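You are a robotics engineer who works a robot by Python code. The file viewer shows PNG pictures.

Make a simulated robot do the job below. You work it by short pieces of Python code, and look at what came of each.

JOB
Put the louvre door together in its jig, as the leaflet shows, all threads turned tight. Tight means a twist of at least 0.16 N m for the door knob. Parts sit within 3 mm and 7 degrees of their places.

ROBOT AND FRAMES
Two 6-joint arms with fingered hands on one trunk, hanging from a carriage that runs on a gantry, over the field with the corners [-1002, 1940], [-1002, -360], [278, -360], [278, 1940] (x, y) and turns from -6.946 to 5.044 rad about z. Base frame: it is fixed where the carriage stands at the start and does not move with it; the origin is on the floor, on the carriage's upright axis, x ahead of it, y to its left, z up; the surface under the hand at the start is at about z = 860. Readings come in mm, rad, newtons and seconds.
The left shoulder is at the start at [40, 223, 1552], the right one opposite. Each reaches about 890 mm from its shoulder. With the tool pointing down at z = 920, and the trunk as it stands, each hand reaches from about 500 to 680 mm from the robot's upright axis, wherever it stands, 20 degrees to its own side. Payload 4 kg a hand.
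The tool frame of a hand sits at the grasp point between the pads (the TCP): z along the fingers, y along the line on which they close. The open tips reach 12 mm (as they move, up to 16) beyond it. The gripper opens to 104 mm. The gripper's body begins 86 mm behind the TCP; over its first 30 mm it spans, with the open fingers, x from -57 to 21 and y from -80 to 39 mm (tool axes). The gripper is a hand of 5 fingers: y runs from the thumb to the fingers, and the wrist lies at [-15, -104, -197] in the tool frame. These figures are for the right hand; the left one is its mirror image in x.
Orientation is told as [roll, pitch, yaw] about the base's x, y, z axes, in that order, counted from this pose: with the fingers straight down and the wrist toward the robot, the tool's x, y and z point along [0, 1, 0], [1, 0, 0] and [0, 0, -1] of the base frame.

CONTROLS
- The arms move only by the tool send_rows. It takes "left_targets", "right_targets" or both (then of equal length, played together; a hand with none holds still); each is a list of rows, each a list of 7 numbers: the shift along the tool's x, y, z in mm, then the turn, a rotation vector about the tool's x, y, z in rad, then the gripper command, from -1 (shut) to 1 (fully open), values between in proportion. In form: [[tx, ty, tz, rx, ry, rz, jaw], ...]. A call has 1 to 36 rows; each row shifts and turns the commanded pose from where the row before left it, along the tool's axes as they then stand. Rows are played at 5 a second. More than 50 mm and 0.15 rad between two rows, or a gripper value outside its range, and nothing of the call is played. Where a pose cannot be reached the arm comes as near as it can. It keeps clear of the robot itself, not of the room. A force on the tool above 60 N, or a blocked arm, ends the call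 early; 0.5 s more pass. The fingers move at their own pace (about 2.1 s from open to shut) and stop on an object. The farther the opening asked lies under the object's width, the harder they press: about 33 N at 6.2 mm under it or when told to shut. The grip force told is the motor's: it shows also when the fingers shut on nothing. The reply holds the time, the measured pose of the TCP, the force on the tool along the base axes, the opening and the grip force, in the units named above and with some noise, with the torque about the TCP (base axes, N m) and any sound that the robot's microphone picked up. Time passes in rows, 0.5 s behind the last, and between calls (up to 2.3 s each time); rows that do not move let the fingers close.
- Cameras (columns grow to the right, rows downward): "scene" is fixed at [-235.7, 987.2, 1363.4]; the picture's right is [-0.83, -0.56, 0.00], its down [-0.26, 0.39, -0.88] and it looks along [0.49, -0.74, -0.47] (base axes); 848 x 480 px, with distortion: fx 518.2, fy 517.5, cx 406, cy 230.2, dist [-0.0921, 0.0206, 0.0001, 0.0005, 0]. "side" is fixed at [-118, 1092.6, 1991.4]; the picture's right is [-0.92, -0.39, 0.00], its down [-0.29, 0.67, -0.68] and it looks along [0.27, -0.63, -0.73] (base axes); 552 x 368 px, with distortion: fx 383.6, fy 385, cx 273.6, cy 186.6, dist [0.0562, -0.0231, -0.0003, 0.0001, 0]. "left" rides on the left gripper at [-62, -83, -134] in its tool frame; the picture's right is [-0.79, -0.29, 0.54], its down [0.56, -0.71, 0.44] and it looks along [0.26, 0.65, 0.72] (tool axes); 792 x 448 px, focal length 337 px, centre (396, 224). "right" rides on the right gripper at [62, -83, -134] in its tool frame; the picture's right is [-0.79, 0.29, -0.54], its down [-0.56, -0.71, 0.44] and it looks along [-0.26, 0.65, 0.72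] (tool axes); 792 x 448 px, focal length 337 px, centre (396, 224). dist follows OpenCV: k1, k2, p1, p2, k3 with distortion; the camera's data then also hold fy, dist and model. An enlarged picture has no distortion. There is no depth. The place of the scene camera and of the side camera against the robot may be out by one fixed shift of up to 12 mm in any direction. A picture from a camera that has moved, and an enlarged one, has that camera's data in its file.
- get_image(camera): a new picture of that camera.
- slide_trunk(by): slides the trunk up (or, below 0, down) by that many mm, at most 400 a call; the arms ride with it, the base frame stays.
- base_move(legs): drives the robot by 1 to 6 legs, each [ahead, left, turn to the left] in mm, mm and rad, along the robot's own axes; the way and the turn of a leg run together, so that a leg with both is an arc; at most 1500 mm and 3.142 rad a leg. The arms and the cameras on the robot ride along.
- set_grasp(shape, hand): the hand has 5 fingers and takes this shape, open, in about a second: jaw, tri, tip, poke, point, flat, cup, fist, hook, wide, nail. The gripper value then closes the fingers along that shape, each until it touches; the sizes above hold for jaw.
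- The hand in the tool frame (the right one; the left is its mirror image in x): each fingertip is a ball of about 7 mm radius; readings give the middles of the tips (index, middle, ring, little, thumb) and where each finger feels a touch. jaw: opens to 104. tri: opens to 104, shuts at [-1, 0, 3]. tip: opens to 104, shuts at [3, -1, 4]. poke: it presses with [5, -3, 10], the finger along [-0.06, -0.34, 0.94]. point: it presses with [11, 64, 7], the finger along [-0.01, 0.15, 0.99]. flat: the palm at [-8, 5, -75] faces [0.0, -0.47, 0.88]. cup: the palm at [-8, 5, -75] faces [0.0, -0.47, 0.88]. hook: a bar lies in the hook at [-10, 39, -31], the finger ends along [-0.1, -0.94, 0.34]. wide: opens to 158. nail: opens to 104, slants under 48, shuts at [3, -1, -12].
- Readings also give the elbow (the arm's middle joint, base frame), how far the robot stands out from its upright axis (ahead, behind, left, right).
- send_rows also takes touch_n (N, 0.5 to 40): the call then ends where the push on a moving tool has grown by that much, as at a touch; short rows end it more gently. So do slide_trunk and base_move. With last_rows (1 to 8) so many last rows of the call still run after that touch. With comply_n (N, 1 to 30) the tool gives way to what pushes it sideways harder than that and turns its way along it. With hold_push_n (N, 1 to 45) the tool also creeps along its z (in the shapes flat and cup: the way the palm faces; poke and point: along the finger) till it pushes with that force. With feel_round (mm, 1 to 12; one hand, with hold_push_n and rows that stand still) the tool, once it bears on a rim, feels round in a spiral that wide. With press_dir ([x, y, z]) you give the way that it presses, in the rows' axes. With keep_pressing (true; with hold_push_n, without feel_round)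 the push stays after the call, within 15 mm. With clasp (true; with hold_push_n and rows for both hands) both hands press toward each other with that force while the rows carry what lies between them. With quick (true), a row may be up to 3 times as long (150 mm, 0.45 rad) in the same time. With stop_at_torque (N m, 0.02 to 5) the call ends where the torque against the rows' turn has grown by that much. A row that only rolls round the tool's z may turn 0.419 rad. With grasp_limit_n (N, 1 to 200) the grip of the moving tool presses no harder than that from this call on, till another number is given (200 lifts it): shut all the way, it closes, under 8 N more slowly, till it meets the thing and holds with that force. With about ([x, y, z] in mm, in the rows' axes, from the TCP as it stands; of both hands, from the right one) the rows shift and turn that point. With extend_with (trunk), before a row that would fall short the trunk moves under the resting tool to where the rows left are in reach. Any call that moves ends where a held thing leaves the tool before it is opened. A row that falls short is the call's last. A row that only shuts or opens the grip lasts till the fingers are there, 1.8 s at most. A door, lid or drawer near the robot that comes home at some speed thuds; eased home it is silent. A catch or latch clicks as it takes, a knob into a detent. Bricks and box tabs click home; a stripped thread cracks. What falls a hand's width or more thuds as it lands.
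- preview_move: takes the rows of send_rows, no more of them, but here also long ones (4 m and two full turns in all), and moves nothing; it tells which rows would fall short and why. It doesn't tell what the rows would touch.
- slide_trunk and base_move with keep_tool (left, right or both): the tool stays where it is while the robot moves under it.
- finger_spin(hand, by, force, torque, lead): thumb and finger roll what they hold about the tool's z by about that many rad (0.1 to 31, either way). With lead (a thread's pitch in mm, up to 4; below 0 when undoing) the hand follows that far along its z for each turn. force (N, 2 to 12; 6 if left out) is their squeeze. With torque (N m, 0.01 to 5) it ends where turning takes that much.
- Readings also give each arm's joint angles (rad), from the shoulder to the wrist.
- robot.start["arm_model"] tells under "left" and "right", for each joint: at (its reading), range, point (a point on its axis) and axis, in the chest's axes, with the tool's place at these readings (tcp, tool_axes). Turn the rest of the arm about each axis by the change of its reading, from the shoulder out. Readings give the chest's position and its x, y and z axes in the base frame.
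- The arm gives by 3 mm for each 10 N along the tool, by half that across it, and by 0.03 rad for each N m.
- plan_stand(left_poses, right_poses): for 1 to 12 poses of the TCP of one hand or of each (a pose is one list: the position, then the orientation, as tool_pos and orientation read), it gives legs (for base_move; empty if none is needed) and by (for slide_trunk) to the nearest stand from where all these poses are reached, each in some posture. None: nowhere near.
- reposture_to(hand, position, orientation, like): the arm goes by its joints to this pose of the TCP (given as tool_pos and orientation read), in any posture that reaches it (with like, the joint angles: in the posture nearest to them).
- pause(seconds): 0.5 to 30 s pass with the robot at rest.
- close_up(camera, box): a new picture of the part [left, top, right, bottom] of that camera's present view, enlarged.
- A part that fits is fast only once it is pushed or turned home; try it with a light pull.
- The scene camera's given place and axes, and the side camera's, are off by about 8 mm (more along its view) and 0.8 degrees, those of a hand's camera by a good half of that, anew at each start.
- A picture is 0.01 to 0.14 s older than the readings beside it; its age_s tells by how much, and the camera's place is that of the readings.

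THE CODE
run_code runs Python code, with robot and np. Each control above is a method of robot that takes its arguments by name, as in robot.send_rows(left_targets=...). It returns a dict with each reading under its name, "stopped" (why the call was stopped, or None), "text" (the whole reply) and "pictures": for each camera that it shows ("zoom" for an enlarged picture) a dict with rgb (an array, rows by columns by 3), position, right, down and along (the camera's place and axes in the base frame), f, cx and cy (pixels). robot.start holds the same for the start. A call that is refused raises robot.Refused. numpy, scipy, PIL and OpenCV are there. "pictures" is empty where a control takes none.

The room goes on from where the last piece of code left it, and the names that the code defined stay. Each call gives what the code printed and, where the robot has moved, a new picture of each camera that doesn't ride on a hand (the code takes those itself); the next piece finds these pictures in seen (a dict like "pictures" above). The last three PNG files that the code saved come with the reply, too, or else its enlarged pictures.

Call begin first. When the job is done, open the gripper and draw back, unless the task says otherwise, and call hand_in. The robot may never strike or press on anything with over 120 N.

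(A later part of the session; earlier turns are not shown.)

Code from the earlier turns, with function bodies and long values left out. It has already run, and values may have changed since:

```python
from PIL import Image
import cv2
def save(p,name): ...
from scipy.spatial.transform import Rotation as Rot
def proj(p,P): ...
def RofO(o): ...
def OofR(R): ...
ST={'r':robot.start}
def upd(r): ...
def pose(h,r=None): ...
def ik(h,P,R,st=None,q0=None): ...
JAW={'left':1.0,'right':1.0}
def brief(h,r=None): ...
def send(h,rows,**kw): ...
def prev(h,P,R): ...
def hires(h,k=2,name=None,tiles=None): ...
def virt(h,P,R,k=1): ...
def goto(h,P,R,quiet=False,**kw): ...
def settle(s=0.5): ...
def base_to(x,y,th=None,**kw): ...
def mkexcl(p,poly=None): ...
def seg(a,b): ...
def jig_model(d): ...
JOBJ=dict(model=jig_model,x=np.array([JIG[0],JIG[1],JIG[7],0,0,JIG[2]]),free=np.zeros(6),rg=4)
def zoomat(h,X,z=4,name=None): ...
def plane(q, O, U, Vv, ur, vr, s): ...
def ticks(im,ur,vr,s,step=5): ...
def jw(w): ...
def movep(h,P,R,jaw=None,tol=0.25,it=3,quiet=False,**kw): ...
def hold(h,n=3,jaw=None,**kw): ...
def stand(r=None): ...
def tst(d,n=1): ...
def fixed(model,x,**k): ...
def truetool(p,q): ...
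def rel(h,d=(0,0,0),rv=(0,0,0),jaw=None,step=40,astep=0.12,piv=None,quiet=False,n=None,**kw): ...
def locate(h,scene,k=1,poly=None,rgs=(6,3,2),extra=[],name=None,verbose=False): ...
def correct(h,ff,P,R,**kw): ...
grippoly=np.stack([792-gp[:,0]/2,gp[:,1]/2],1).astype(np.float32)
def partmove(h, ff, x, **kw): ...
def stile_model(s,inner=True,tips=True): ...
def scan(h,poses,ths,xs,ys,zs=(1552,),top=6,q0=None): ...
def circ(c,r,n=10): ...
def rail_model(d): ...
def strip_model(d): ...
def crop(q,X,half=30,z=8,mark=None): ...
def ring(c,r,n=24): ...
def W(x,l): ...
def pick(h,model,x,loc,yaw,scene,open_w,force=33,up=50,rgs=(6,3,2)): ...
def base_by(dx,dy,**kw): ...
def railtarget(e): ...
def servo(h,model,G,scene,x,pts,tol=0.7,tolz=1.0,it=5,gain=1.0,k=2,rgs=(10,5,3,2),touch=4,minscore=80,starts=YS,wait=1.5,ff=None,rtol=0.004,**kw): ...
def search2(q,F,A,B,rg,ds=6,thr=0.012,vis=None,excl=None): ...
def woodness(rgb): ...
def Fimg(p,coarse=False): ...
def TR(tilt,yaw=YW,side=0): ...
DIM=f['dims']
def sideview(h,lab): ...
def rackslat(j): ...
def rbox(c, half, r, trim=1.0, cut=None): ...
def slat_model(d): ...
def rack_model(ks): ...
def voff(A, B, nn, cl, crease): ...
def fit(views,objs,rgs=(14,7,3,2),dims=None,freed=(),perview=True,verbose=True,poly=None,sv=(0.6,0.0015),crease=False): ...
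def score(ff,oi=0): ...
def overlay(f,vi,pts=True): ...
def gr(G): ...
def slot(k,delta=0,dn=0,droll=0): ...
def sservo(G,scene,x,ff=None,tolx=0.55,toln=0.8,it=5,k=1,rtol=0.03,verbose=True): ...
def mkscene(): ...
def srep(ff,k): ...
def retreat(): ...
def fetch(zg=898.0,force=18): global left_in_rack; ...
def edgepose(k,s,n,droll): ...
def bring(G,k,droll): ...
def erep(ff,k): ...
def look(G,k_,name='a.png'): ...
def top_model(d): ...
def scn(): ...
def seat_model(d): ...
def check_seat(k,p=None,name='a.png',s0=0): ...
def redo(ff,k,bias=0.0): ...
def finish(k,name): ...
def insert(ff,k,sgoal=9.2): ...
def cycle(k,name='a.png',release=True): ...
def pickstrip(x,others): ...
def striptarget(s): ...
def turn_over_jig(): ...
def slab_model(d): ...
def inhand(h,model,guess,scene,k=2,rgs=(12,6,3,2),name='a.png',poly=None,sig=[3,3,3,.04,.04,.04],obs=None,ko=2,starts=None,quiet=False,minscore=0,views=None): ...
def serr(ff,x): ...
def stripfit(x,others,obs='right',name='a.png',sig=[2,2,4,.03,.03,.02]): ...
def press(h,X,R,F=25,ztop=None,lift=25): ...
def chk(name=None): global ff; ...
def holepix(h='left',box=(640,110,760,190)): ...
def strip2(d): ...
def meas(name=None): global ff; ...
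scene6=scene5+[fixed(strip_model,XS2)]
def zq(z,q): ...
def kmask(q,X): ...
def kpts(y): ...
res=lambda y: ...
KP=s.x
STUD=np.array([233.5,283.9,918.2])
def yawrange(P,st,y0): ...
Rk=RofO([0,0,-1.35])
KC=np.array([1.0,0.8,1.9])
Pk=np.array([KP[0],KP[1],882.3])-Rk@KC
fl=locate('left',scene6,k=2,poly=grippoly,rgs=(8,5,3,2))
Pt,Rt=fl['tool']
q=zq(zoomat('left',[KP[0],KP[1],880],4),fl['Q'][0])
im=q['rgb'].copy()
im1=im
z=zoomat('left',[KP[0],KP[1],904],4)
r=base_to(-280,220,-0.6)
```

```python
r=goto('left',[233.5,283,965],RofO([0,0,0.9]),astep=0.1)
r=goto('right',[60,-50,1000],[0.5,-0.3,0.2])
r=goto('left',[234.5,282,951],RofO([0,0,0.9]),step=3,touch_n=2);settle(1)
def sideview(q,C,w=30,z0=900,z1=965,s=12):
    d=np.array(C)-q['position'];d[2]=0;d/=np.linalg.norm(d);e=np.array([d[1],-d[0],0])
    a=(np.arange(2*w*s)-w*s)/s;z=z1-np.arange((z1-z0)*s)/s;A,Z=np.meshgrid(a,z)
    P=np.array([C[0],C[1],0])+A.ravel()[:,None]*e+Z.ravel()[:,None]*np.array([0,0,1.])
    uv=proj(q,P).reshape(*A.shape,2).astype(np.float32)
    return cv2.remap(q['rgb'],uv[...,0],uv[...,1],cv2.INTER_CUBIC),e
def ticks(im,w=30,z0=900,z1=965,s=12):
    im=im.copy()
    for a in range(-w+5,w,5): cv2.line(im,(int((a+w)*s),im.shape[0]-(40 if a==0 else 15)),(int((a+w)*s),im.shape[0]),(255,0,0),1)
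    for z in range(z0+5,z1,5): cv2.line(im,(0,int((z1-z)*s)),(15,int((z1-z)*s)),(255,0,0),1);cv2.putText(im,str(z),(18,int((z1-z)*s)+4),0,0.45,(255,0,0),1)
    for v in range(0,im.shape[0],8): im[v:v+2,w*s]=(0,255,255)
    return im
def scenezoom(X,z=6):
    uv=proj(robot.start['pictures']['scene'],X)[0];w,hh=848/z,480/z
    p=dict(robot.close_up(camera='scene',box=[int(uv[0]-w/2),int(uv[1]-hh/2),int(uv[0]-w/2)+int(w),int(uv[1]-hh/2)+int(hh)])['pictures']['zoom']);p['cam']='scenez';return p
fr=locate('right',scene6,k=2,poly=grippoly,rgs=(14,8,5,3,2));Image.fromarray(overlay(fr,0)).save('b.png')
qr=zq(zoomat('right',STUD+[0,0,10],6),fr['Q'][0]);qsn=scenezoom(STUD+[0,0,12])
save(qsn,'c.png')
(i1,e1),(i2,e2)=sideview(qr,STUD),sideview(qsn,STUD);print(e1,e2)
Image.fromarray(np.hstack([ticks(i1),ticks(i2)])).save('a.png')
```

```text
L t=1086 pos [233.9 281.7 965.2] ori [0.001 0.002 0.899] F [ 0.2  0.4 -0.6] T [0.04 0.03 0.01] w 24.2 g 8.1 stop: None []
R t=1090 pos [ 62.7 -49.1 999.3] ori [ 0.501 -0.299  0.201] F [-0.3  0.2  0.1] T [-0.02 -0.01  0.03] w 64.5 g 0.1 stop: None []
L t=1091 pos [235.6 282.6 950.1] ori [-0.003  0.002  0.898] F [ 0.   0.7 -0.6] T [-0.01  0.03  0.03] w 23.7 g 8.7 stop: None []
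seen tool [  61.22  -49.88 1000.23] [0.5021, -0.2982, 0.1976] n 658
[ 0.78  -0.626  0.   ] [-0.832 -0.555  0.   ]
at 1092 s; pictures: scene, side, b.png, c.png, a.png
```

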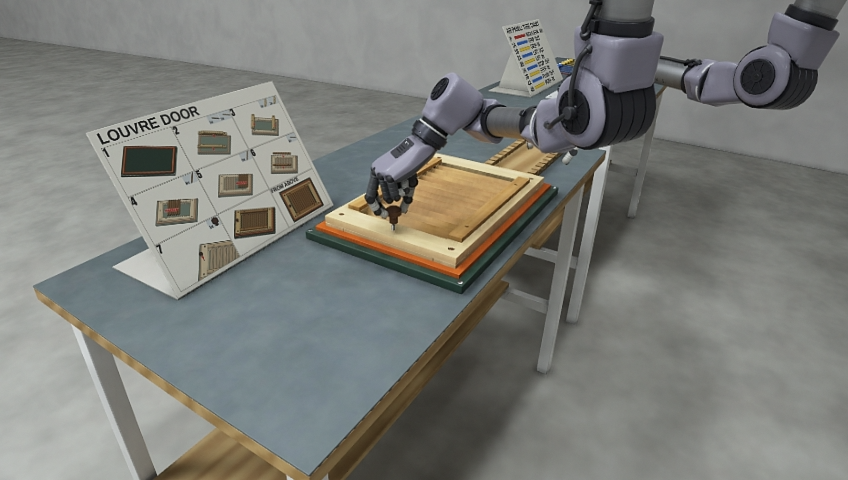

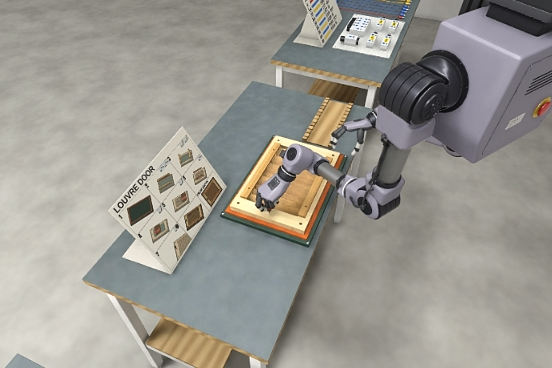

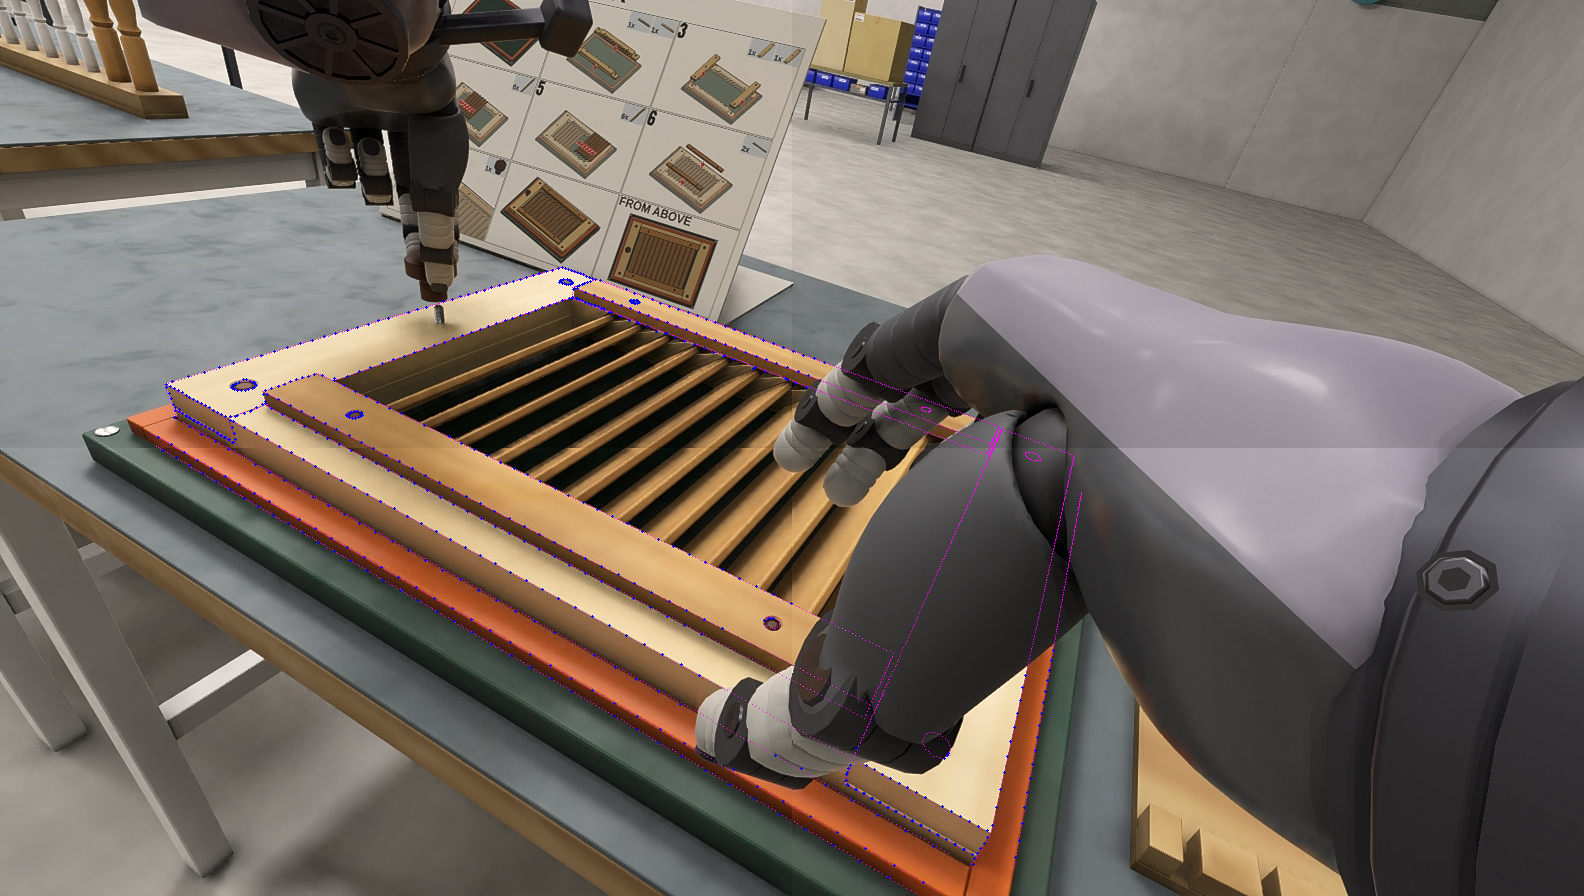

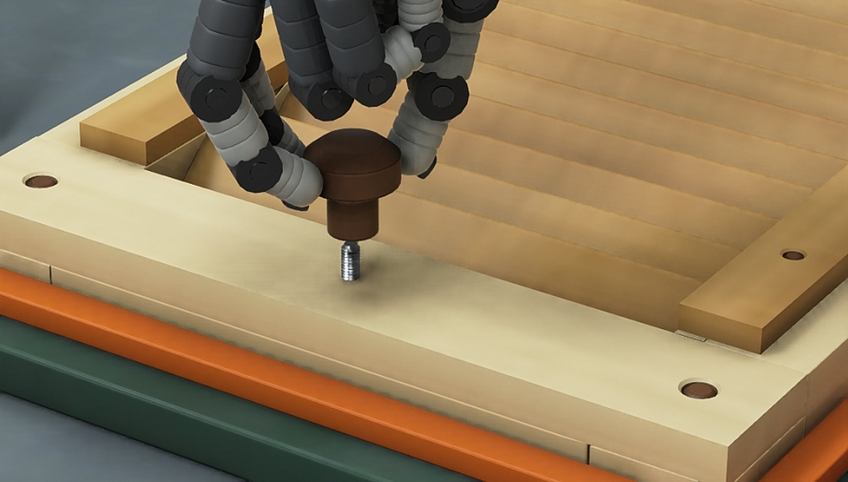

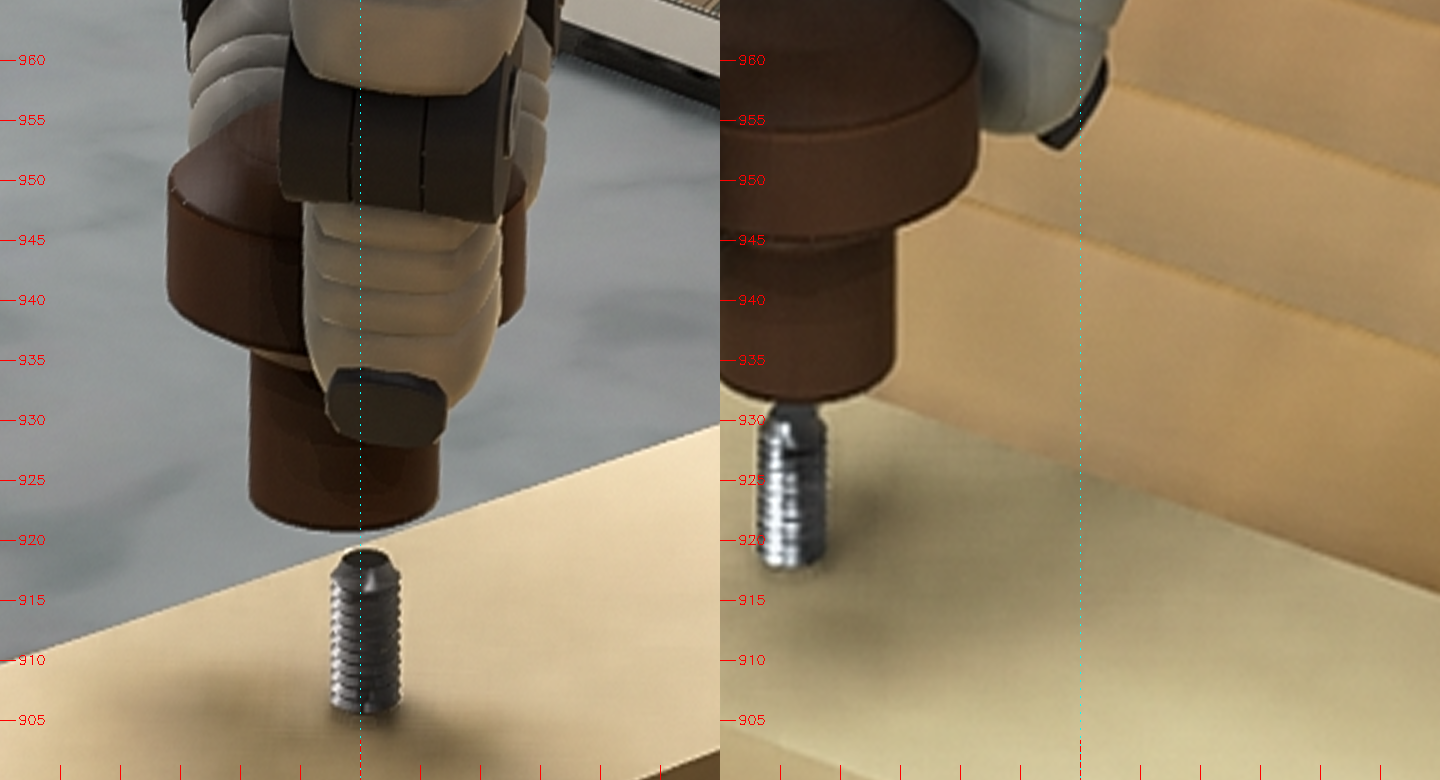

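```python
E1,E2=e1.copy(),e2.copy()
SCOFF=E2*(792.5-720-360)/12+np.array([0,0,12.3])
RQ=fr['Q'][0]
def views2(name='a.png'):
    qr=zq(zoomat('right',STUD+[0,0,10],6),RQ);qsn=scenezoom(STUD+[0,0,12]);qsn['position']=qsn['position']-SCOFF
    i1,_=sideview(qr,STUD);i2,_=sideview(qsn,STUD)
    if name: Image.fromarray(np.hstack([ticks(i1),ticks(i2)])).save(name)
    return i1,i2
def ext(im,z,w=30,z1=965,s=12,lim=13,thr=330):
    v=int((z1-z)*s);row=im[v-3:v+4].astype(float).mean(0).sum(1);a=int((w-lim)*s);b=int((w+lim)*s);idx=np.nonzero(row[a:b]<thr)[0]+a
    return (idx.min()/s-w,(idx.max()+1)/s-w) if len(idx) else (np.nan,np.nan)
def koff(zs=925.5,name='a.png'):
    I=views2(name);o=[]
    for im in I:
        a=ext(im,zs,thr=250);b=ext(im,911,thr=400,lim=5);o.append(np.mean(a)-np.mean(b));print(np.round(a,2),np.round(b,2),end=' | ')
    d=np.linalg.solve(np.array([E1[:2],E2[:2]]),o);print('off',d.round(2));return d
d=koff()
for i in range(3):
    if np.linalg.norm(d)<0.5: break
    rel('left',[-d[0],-d[1],0],n=3,quiet=True);settle(.7);d=koff()
brief('left')
```

```text
[-9.17  6.58] [-1.58  3.33] | [-6.92  8.58] [-3.  5.] | off [-1.15  2.03]
[-7.75  8.  ] [-1.5   3.33] | [-5.75  9.67] [-3.  5.] | off [-1.09 -0.09]
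[-7.08  8.58] [-1.58  3.33] | [-7.    8.42] [-3.  5.] | off [0.12 0.35]
L t=1095 pos [236.9 280.1 950.4] ori [-0.003  0.003  0.898] F [ 0.09  0.11 -0.34] T [ 0.   -0.02 -0.01] w 22.8 g 8.6 stop: None []
at 1095 s; pictures: scene, side, a.png
```

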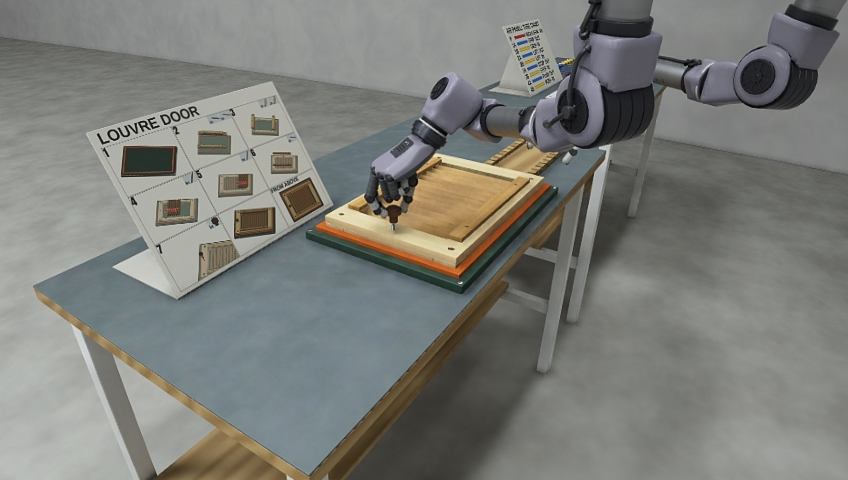

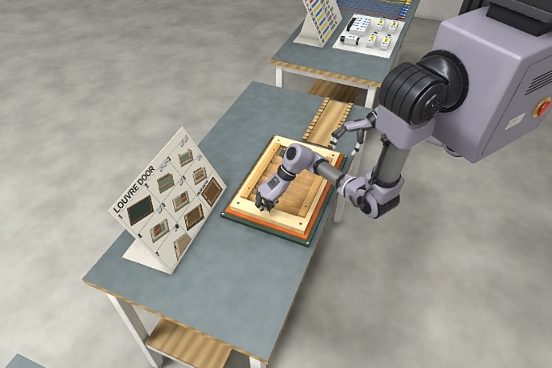

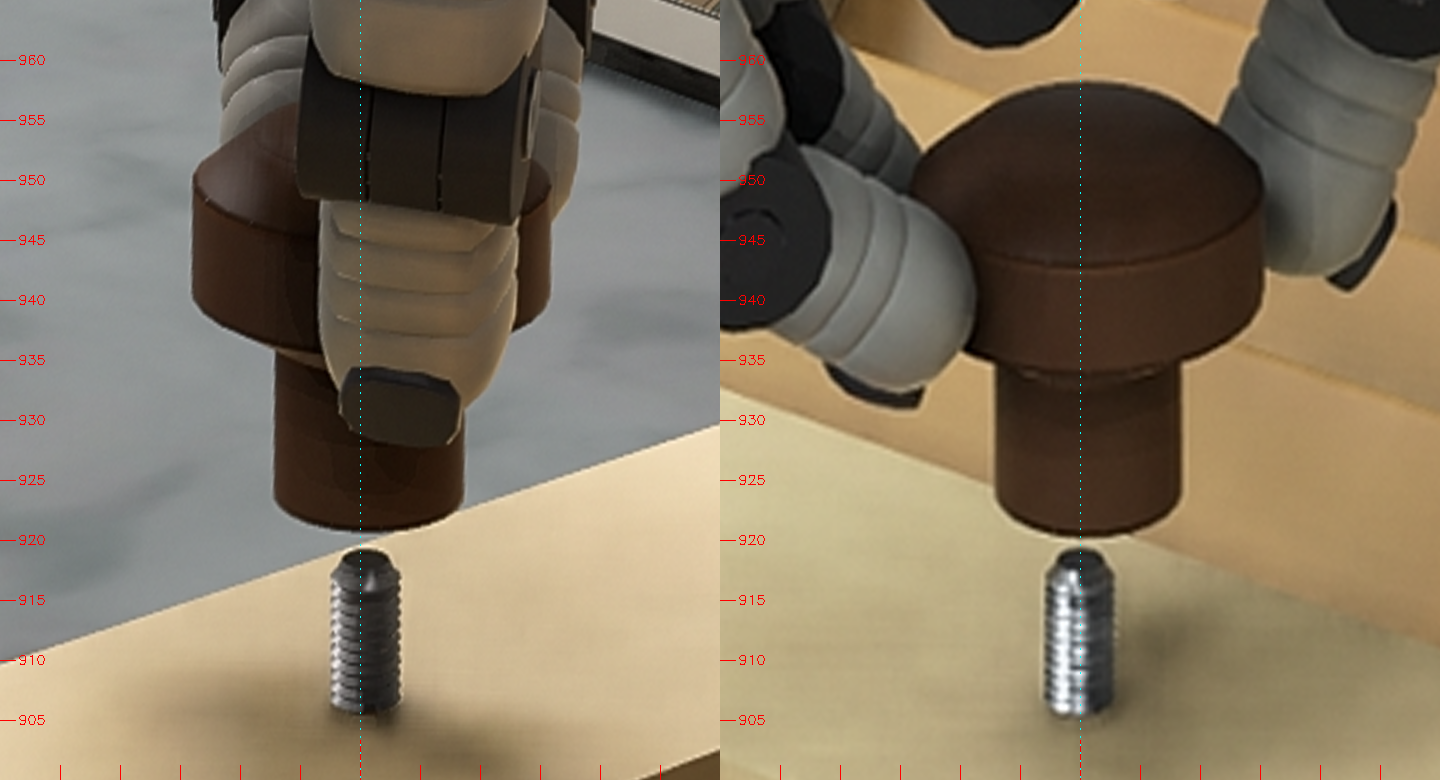

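```python
def koff(zs=925.5,name='a.png'):
    I=views2(name);o=[];zb=[]
    for im,c in zip(I,(0.55,0.0)):
        a=ext(im,zs,thr=250);o.append(np.mean(a)-c);print(np.round(a,2),end=' | ')
    d=np.linalg.solve(np.array([E1[:2],E2[:2]]),o);print('off',d.round(2));return d
rel('left',[0.3,0.7,-3],n=4,quiet=True,touch_n=2);settle(.7);d=koff(923)
r=rel('left',[-d[0]*0.7,-d[1]*0.7,-12],step=0.6,touch_n=3);settle(.7);brief('left');d=koff(919)
```

```text
[-7.17  8.5 ] | [-8.   7.5] | off [0.23 0.1 ]
L t=1102 pos [235.6 281.5 936.2] ori [-0.003  0.003  0.898] F [-0.1 -0.6  0.6] T [0.04 0.02 0.03] w 24.4 g 12.1 stop: stopped in row 21 (left hand): the force on the tool changed by as much as was asked; the commanded pose now lies on the row's line, as far along as the tool got []
L t=1103 pos [235.6 281.5 936.5] ori [-0.003  0.003  0.898] F [-0.77 -0.2   1.15] T [ 0.   -0.01 -0.01] w 23.3 g 8.1 stop: None []
[-7.33 10.17] | [-7.83  7.75] | off [ 0.53 -0.72]
at 1103 s; pictures: scene, side, a.png
```

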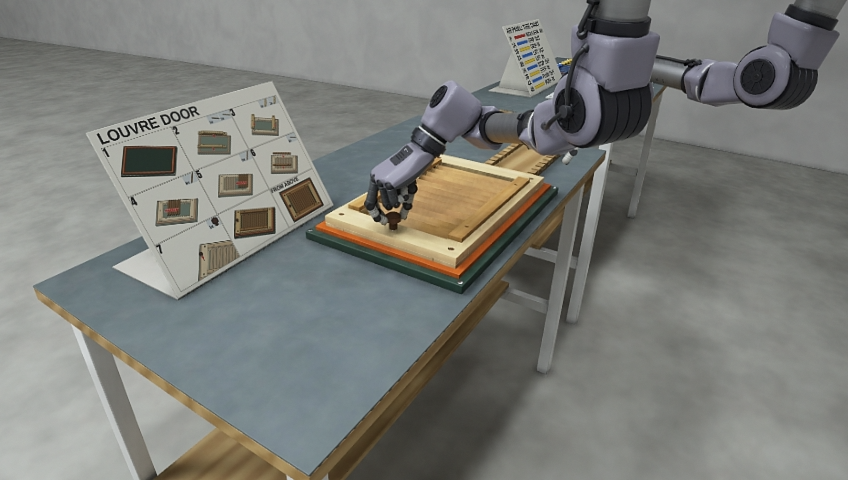

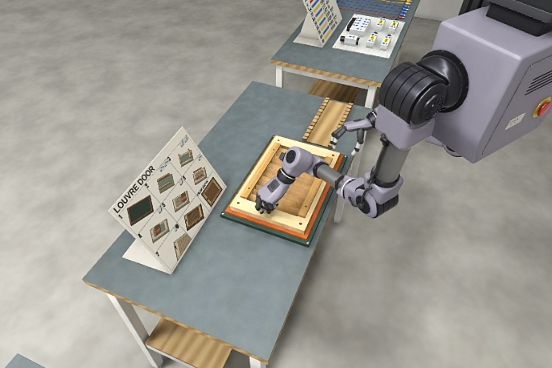

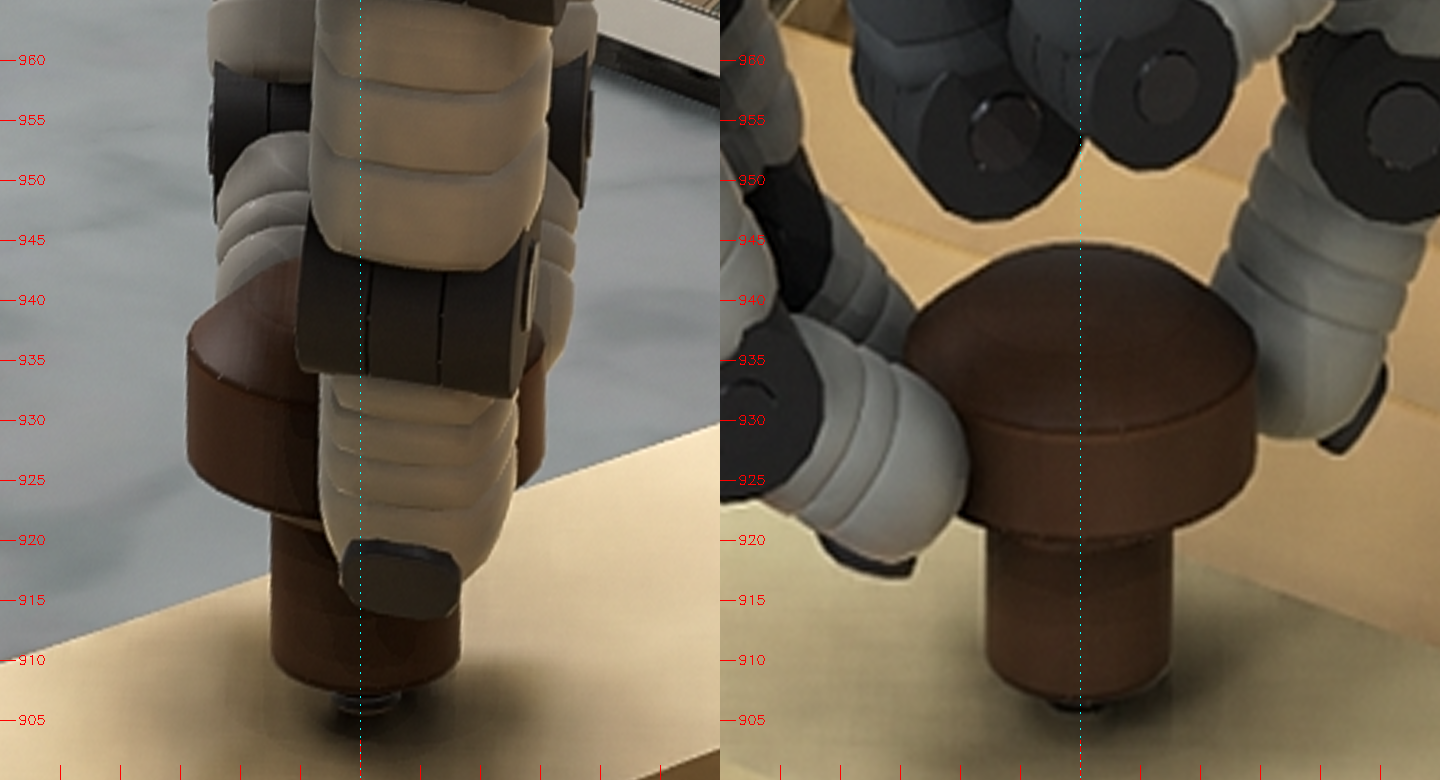

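```python
def kheight(name='a.png'):
    I=views2(name);im=I[1].astype(float);col=im[:,360-24:360+24].mean(1);br=(col[:,0]-col[:,2]>4)&(col.sum(1)<260)
    return I
def wturn(a,n,push=3,tq=0.15,about=(2.0,0.7,0),**kw):
    rows=[[0,0,0,0,0,a/n,-1]]*n
    r=upd(robot.send_rows(left_targets=rows,hold_push_n=push,stop_at_torque=tq,about=list(about),**kw));JAW['left']=-1;brief('left',r);return r
I0=views2(None)
r=wturn(1.6,16);print(r['text'][:900])
I1=views2('a.png')
```

```text
L t=1107 pos [232.1 280.8 935.4] ori [-0.004 -0.001 -0.697] F [-6.  -2.4  1.4] T [0.   0.04 0.05] w 23.0 g 11.6 stop: None []
time: 1106.8
left_tool_pos: [232.1, 280.8, 935.4]
left_orientation: [-0.004, -0.001, -0.697]
left_wrist_force: [-6.0, -2.4, 1.4]
left_ft_torque: [0.0, 0.04, 0.05]
left_width: 23.0
left_grasp_force: 11.6
left_shape: tri
left_fingertips: [[-7.2, 16.5, 2.4], [10.5, 17.8, 2.7], [27.2, -3.7, -64.9], [42.2, -6.6, -70.5], [-1.0, -19.7, 2.7]]
left_touch: [[-3.8, 13.0, 2.6], [9.5, 14.0, 3.1], -, -, [-0.7, -15.1, 2.8]]
left_joint angles: [-0.25, 0.237, 0.0, 1.646, 0.309, -0.752, -0.115]
left_elbow: [-117.7, 476.7, 1218.6]
right_tool_pos: [60.6, -50.0, 1000.2]
right_orientation: [0.499, -0.296, 0.201]
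right_wrist_force: [-0.6, 0.2, 0.1]
right_ft_torque: [0.0, 0.01, 0.02]
right_width: 64.5
right_grasp_force: 0.0
right_shape: jaw
right_fingertips: [[8.8, 40.4, 3.5], [-9.9, 40.5, 3.8], [-29.0, 39.5, 0.6], [-51.8, 39.9, -12.9], [0.1, -40.8, 2.6]]
right_joint angles: [0.087, -0.112, 0.0, 1.475, 0.923, -
at 1107 s; pictures: scene, side, a.png
```

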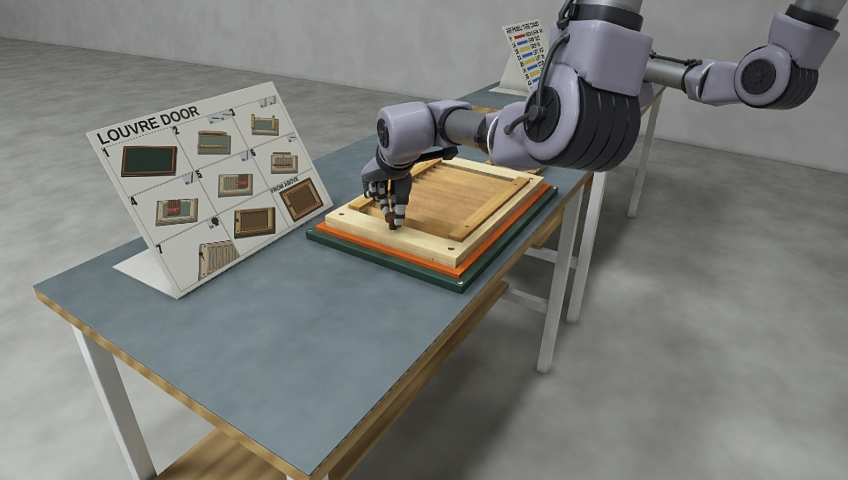

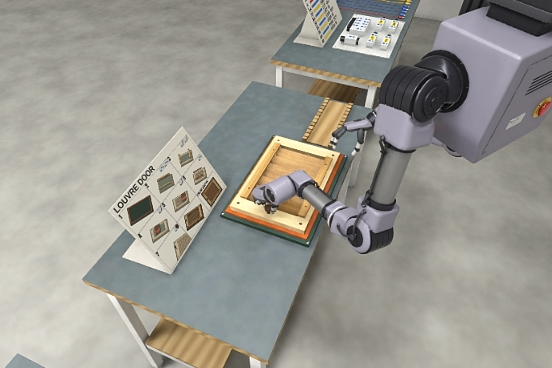

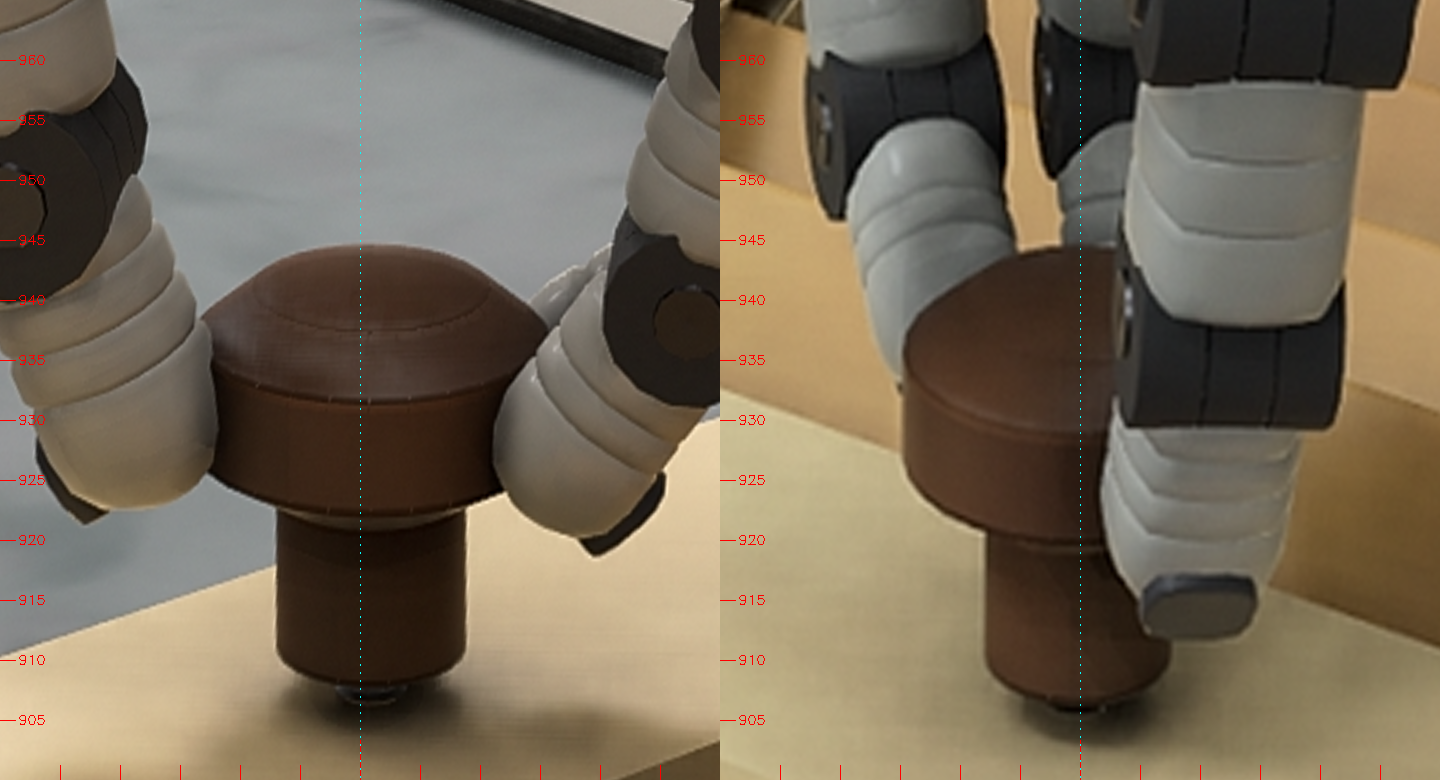

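```python
def relax(h='left',it=3,tol=1.2,k=0.3):
    for i in range(it):
        settle(.5);F=np.array(ST['r'][h+'_mean force'])
        if np.linalg.norm(F[:2])<tol: break
        rel(h,[*(np.clip(F[:2]*k,-2,2)),0],n=2,quiet=True)
    print('F',F.round(1),'T',ST['r'][h+'_ft_torque'])
def stembottom(I):
    out=[]
    for im,c in zip(I,(0.55,0)):
        u=int((30+c)*12);col=im[:,u-18:u+18].astype(float).mean(1);out.append(col)
    return out
def dometop(I):
    o=[]
    for im,c in zip(I,(0.55,0)):
        u=int((30+c)*12);col=im[:,u-12:u+12].astype(float).mean(1);br=(col[:,0]>1.25*col[:,2])&(col[:,0]>1.25*col[:,1])&(col.sum(1)<330)
        br=np.convolve(br,np.ones(12),'valid')>=11.5;o.append(round(965-np.argmax(br)/12,2))
    return o
print(dometop(I0),dometop(I1))
relax()
r=wturn(1.5,15,about=(3.4,0.3,0));relax()
I2=views2('a.png');print(dometop(I2))
```

```text
[np.float64(914.5), np.float64(942.25)] [np.float64(944.17), np.float64(944.25)]
F [-2.3 -1.4  1.2] T [0.01, -0.02, 0.06]
L t=1113 pos [229.6 286.6 934.7] ori [ 0.   0.  -2.2] F [-1.1  1.1  2.9] T [-0.02  0.    0.  ] w 22.9 g 11.9 stop: None []
F [-0.6  1.3  2.5] T [-0.03, -0.01, 0.03]
[np.float64(919.67), np.float64(943.58)]
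at 1116 s; pictures: scene, side, a.png
```

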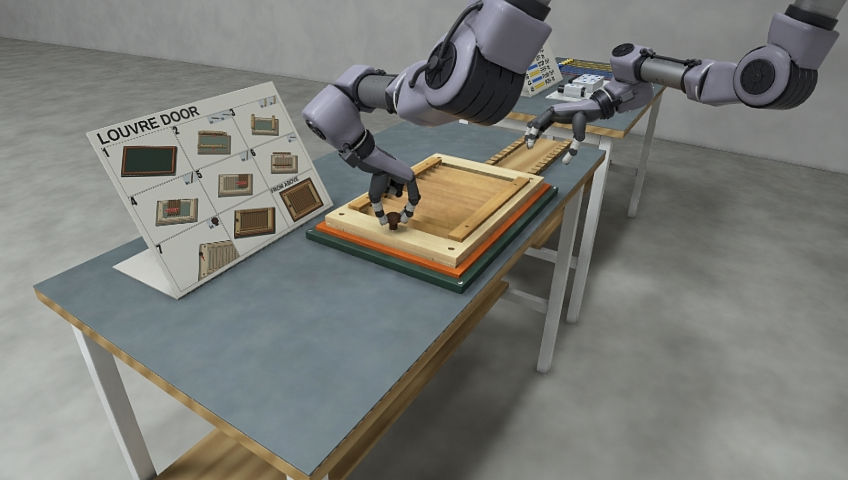

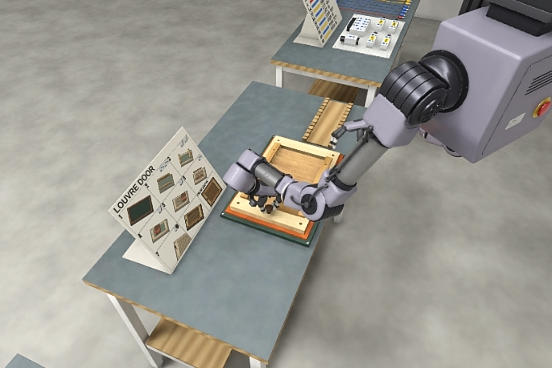

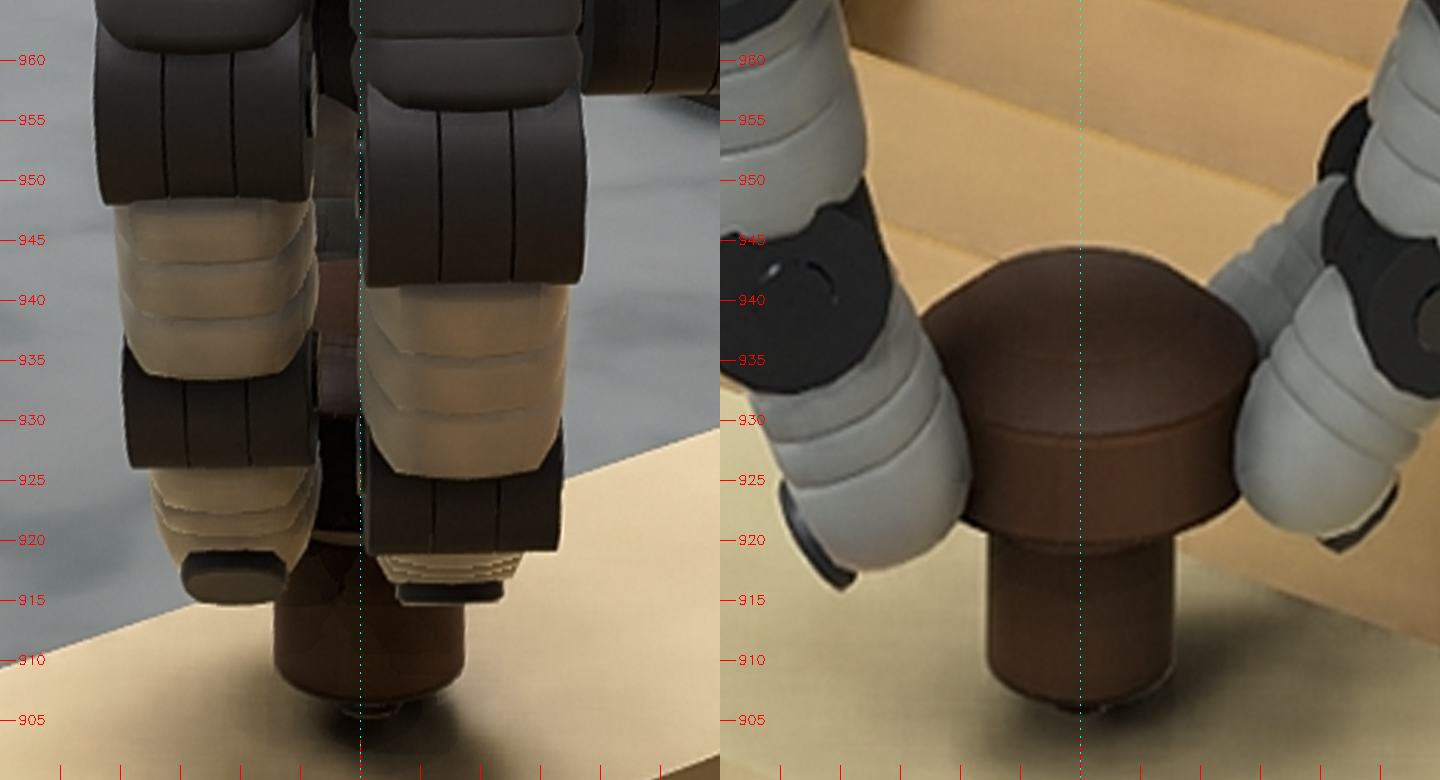

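```python
r=rel('left',[0,0,4],step=0.5,touch_n=4);settle(.5);brief('left');Ip=views2(None)
def stemb(I):
    o=[]
    for im,c in zip(I,(0.55,0)):
        cols=[]
        for a in(-5,5):
            u=int((30+c+a)*12);col=im[:,u-4:u+5].astype(float).mean(1)
            br=(col[:,0]>1.3*col[:,1])[int((965-912)*12):int((965-900)*12)];idx=np.nonzero(~br)[0];idx=idx[idx>6]
            cols.append(912-idx[0]/12 if len(idx) else np.nan)
        o.append(round(float(np.mean(cols)),2))
    return o
print([stemb(I) for I in(I0,I1,I2,Ip)])
AX=np.array([234.2,283.4]);ZK=935.0
def regrip(yaw,z,lim=12):
    hold('left',2,jaw=jw(33));hold('left',1,jaw=jw(44))
    P,R=pose('left');y0=OofR(R)[2];a=np.array([2.5,0.5,0]);n=int(np.ceil(abs(yaw-y0)/0.14))
    rows=[];Pc,Rc=P,R
    for k in range(1,n+1):
        Rn=RofO([0,0,y0+(yaw-y0)*k/n]);Pn=np.array([*AX,z])-Rn@a
        rows.append([*map(float,Rc.T@(Pn-Pc)),*map(float,Rot.from_matrix(Rc.T@Rn).as_rotvec()),jw(44)]);Pc,Rc=Pn,Rn
    r=send('left',rows,touch_n=4)
    if r['stopped']: print(r['stopped']);return False
    hold('left',2,jaw=jw(34));hold('left',3,jaw=-1,grasp_limit_n=lim);relax(it=2,tol=1.5);return True
assert regrip(0.9,ZK);print(ST['r'].get('left_touch'))
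r=wturn(3.1,28,push=2,tq=0.12,about=(2.8,0.4,0));I3=views2('a.png');print(stemb(I3))
```

```text
L t=1118 pos [230.  285.5 937.6] ori [-0.002  0.002 -2.198] F [ 0.3  0.1 -2.5] T [ 0.02 -0.02 -0.03] w 21.6 g 12.3 stop: None []
L t=1119 pos [229.9 285.6 937.7] ori [-0.002  0.002 -2.198] F [ 0.4  -0.07 -2.29] T [-0.01 -0.02  0.04] w 21.6 g 12.3 stop: None []
[[907.96, 907.62], [908.42, 907.33], [907.04, 907.29], [909.12, 909.08]]
F [0.6 0.5 0. ] T [-0.01, 0.04, -0.02]
[[-5.6, 14.1, 3.5], [7.3, 14.4, 3.8], None, None, [0.7, -15.0, 2.6]]
L t=1136 pos [231.5 285.6 934.2] ori [ 0.008 -0.007 -2.203] F [ 1.2 -2.3  2.9] T [-0.01  0.    0.04] w 24.3 g 12.2 stop: None []
[906.12, 906.21]
at 1136 s; pictures: scene, side, a.png
```

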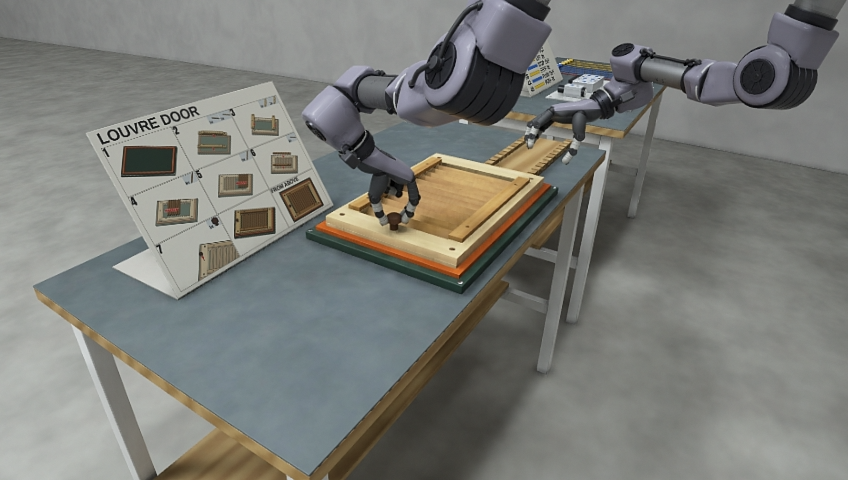

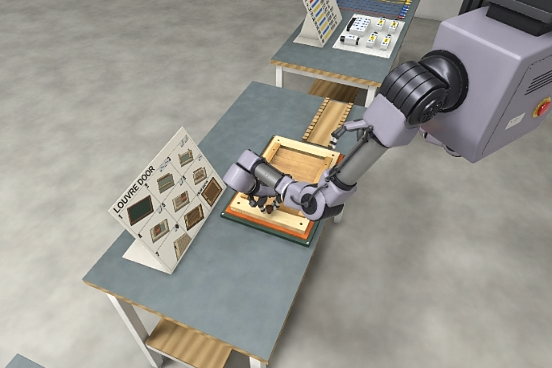

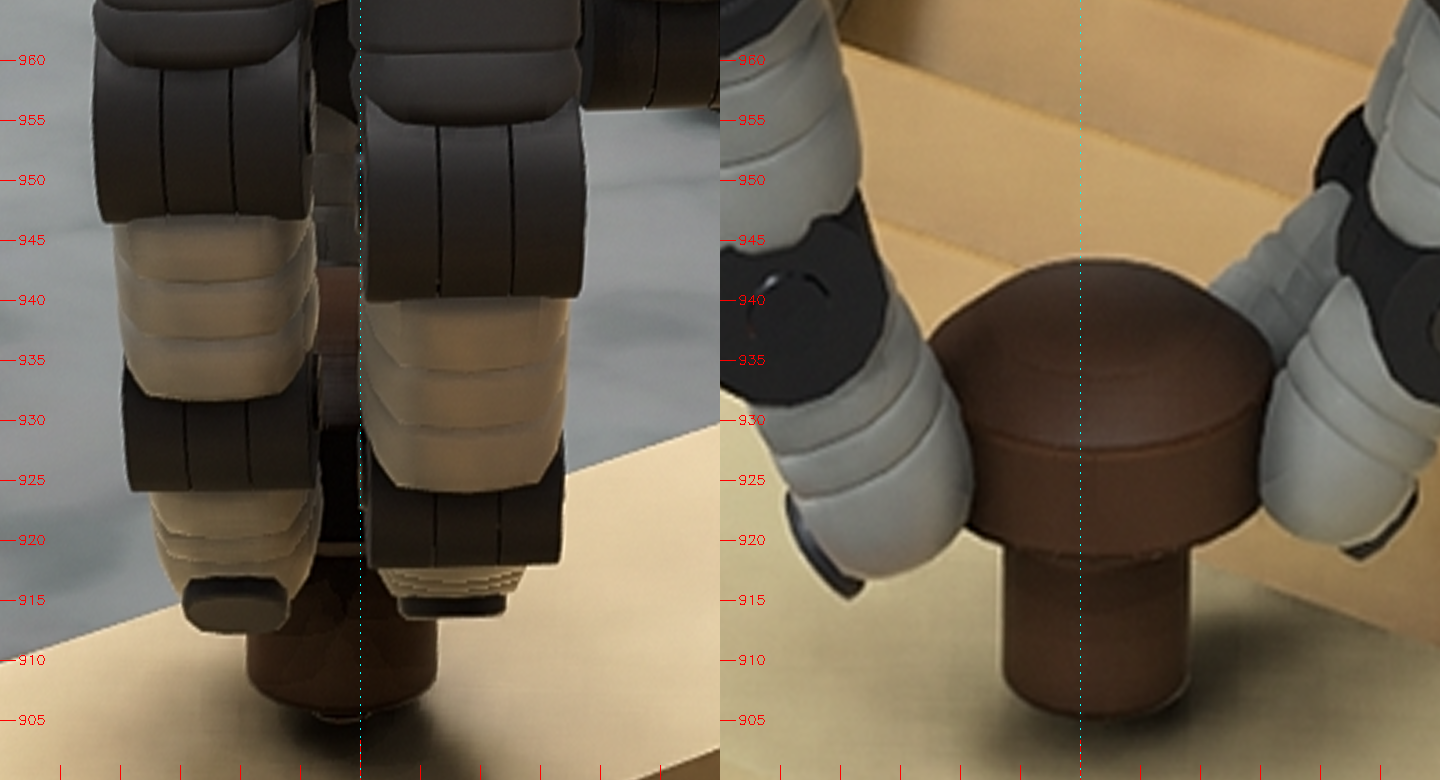

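```python
hold('left',2,jaw=jw(33));hold('left',1,jaw=jw(44));settle(.5)
print([(o['model'].__name__ if hasattr(o['model'],'__name__') else o['model'],np.round(o['x'],3).tolist()) for o in scene6])
print({k:round(float(v),2) for k,v in DIM.items()})
I4=views2('a.png');print(stemb(I4))
vs=[hires('right',2),hires('left',2)]
objs=[]
for o in scene6:
    o2=dict(o)
    if o is not JOBJ and o['model'] is not JOBJ['model']:
        o2['free']=np.array([1,1,1,0,1,1]);o2['sig']=[2,2,2,.01,.01,.01];o2['wood']=False
    else: o2=JOBJ
    objs.append(o2)
f=fit(vs,objs,dims=DIM,rgs=(6,4,3,2),sv=(1.2,0.002),poly=grippoly)
Image.fromarray(overlay(f,0,False)).save('b.png');Image.fromarray(overlay(f,1,False)).save('c.png')
```

```text
[('m', [109.799, 88.878, 878.05, 0.0, 0.0, -0.001]), ('m', [356.48, 88.987, 878.05, 0.0, 0.0, -0.001]), ('jig_model', [233.14, 89.426, 878.051, 0.0, 0.0, -0.001]), ('rail_model', [233.778, 284.152, 877.757, 0.0, 0.0, 0.001]), ('rail_model', [232.7, -106.291, 878.086, 0.0, 0.0, -0.001]), ('slab_model', [233.139, 88.933, 878.05, 0.0, 0.0, 0.0]), ('strip_model', [347.971, 88.865, 907.319, -0.004, -0.001, 1.572]), ('strip_model', [118.483, 89.064, 907.288, -0.005, 0.001, 1.569])]
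{'L': 439.86, 'W': 45.0, 'H': 28.15, 'h': 13.65, 'l': 339.81, 'g': 10.0, 'tip': 133.83, 'rL': 292.39, 'rW': 49.95, 'rH': 28.34, 'rh': 14.1, 'rl': 200.87, 'rs': 246.63, 'rd': 10.23, 'sL': 336.0, 'sW': 28.0, 'sH': 8.1, 'ss': 239.7, 'so': 0.0, 'sd': 6.5, 'aL': 220.37, 'aW': 33.97, 'aT': 5.21, 'aP': 28.51, 'aR': 1.15}
[908.71, 906.21]
pts 1159 med 0.24 {}
 obj 0 [109.43  89.22 878.62] [0.0, -0.0055, 0.0006] good 123 of 148 sd [0.158, 0.096, 0.235, 0.0, 0.002, 0.0]
 obj 1 [356.47  88.15 879.28] [0.0, -0.0036, 0.0014] good 45 of 51 sd [0.384, 0.772, 0.297, 0.0, 0.003, 0.002]
 obj 3 [232.29 283.61 878.35] [0.0, 0.0003, -0.0009] good 195 of 236 sd [0.148, 0.092, 0.236, 0.0, 0.001, 0.0]
 obj 4 [ 233.16 -106.38  877.52] [0.0, 0.007, -0.004] good 67 of 88 sd [0.197, 0.212, 0.519, 0.0, 0.003, 0.002]
 obj 5 [233.14  88.93 878.05] [0.0, 0.0, -0.0] good 0 of 0 sd [1.0, 1.0, 1.0, 0.0, 0.005, 0.005]
 obj 6 [348.16  88.98 907.34] [-0.0042, -0.0004, 1.5743] good 120 of 140 sd [0.289, 0.142, 0.289, 0.0, 0.001, 0.002]
 obj 7 [117.93  88.96 907.61] [-0.0045, 0.0011, 1.5721] good 274 of 291 sd [0.14, 0.111, 0.231, 0.0, 0.0, 0.0]
 view corr [[0.1, -0.9, -0.0, -1.2, -0.0, 0.2], [0.5, -1.5, -0.4, 0.9, 0.7, 0.4]]
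at 1139 s; pictures: scene, side, a.png, b.png, c.png
```

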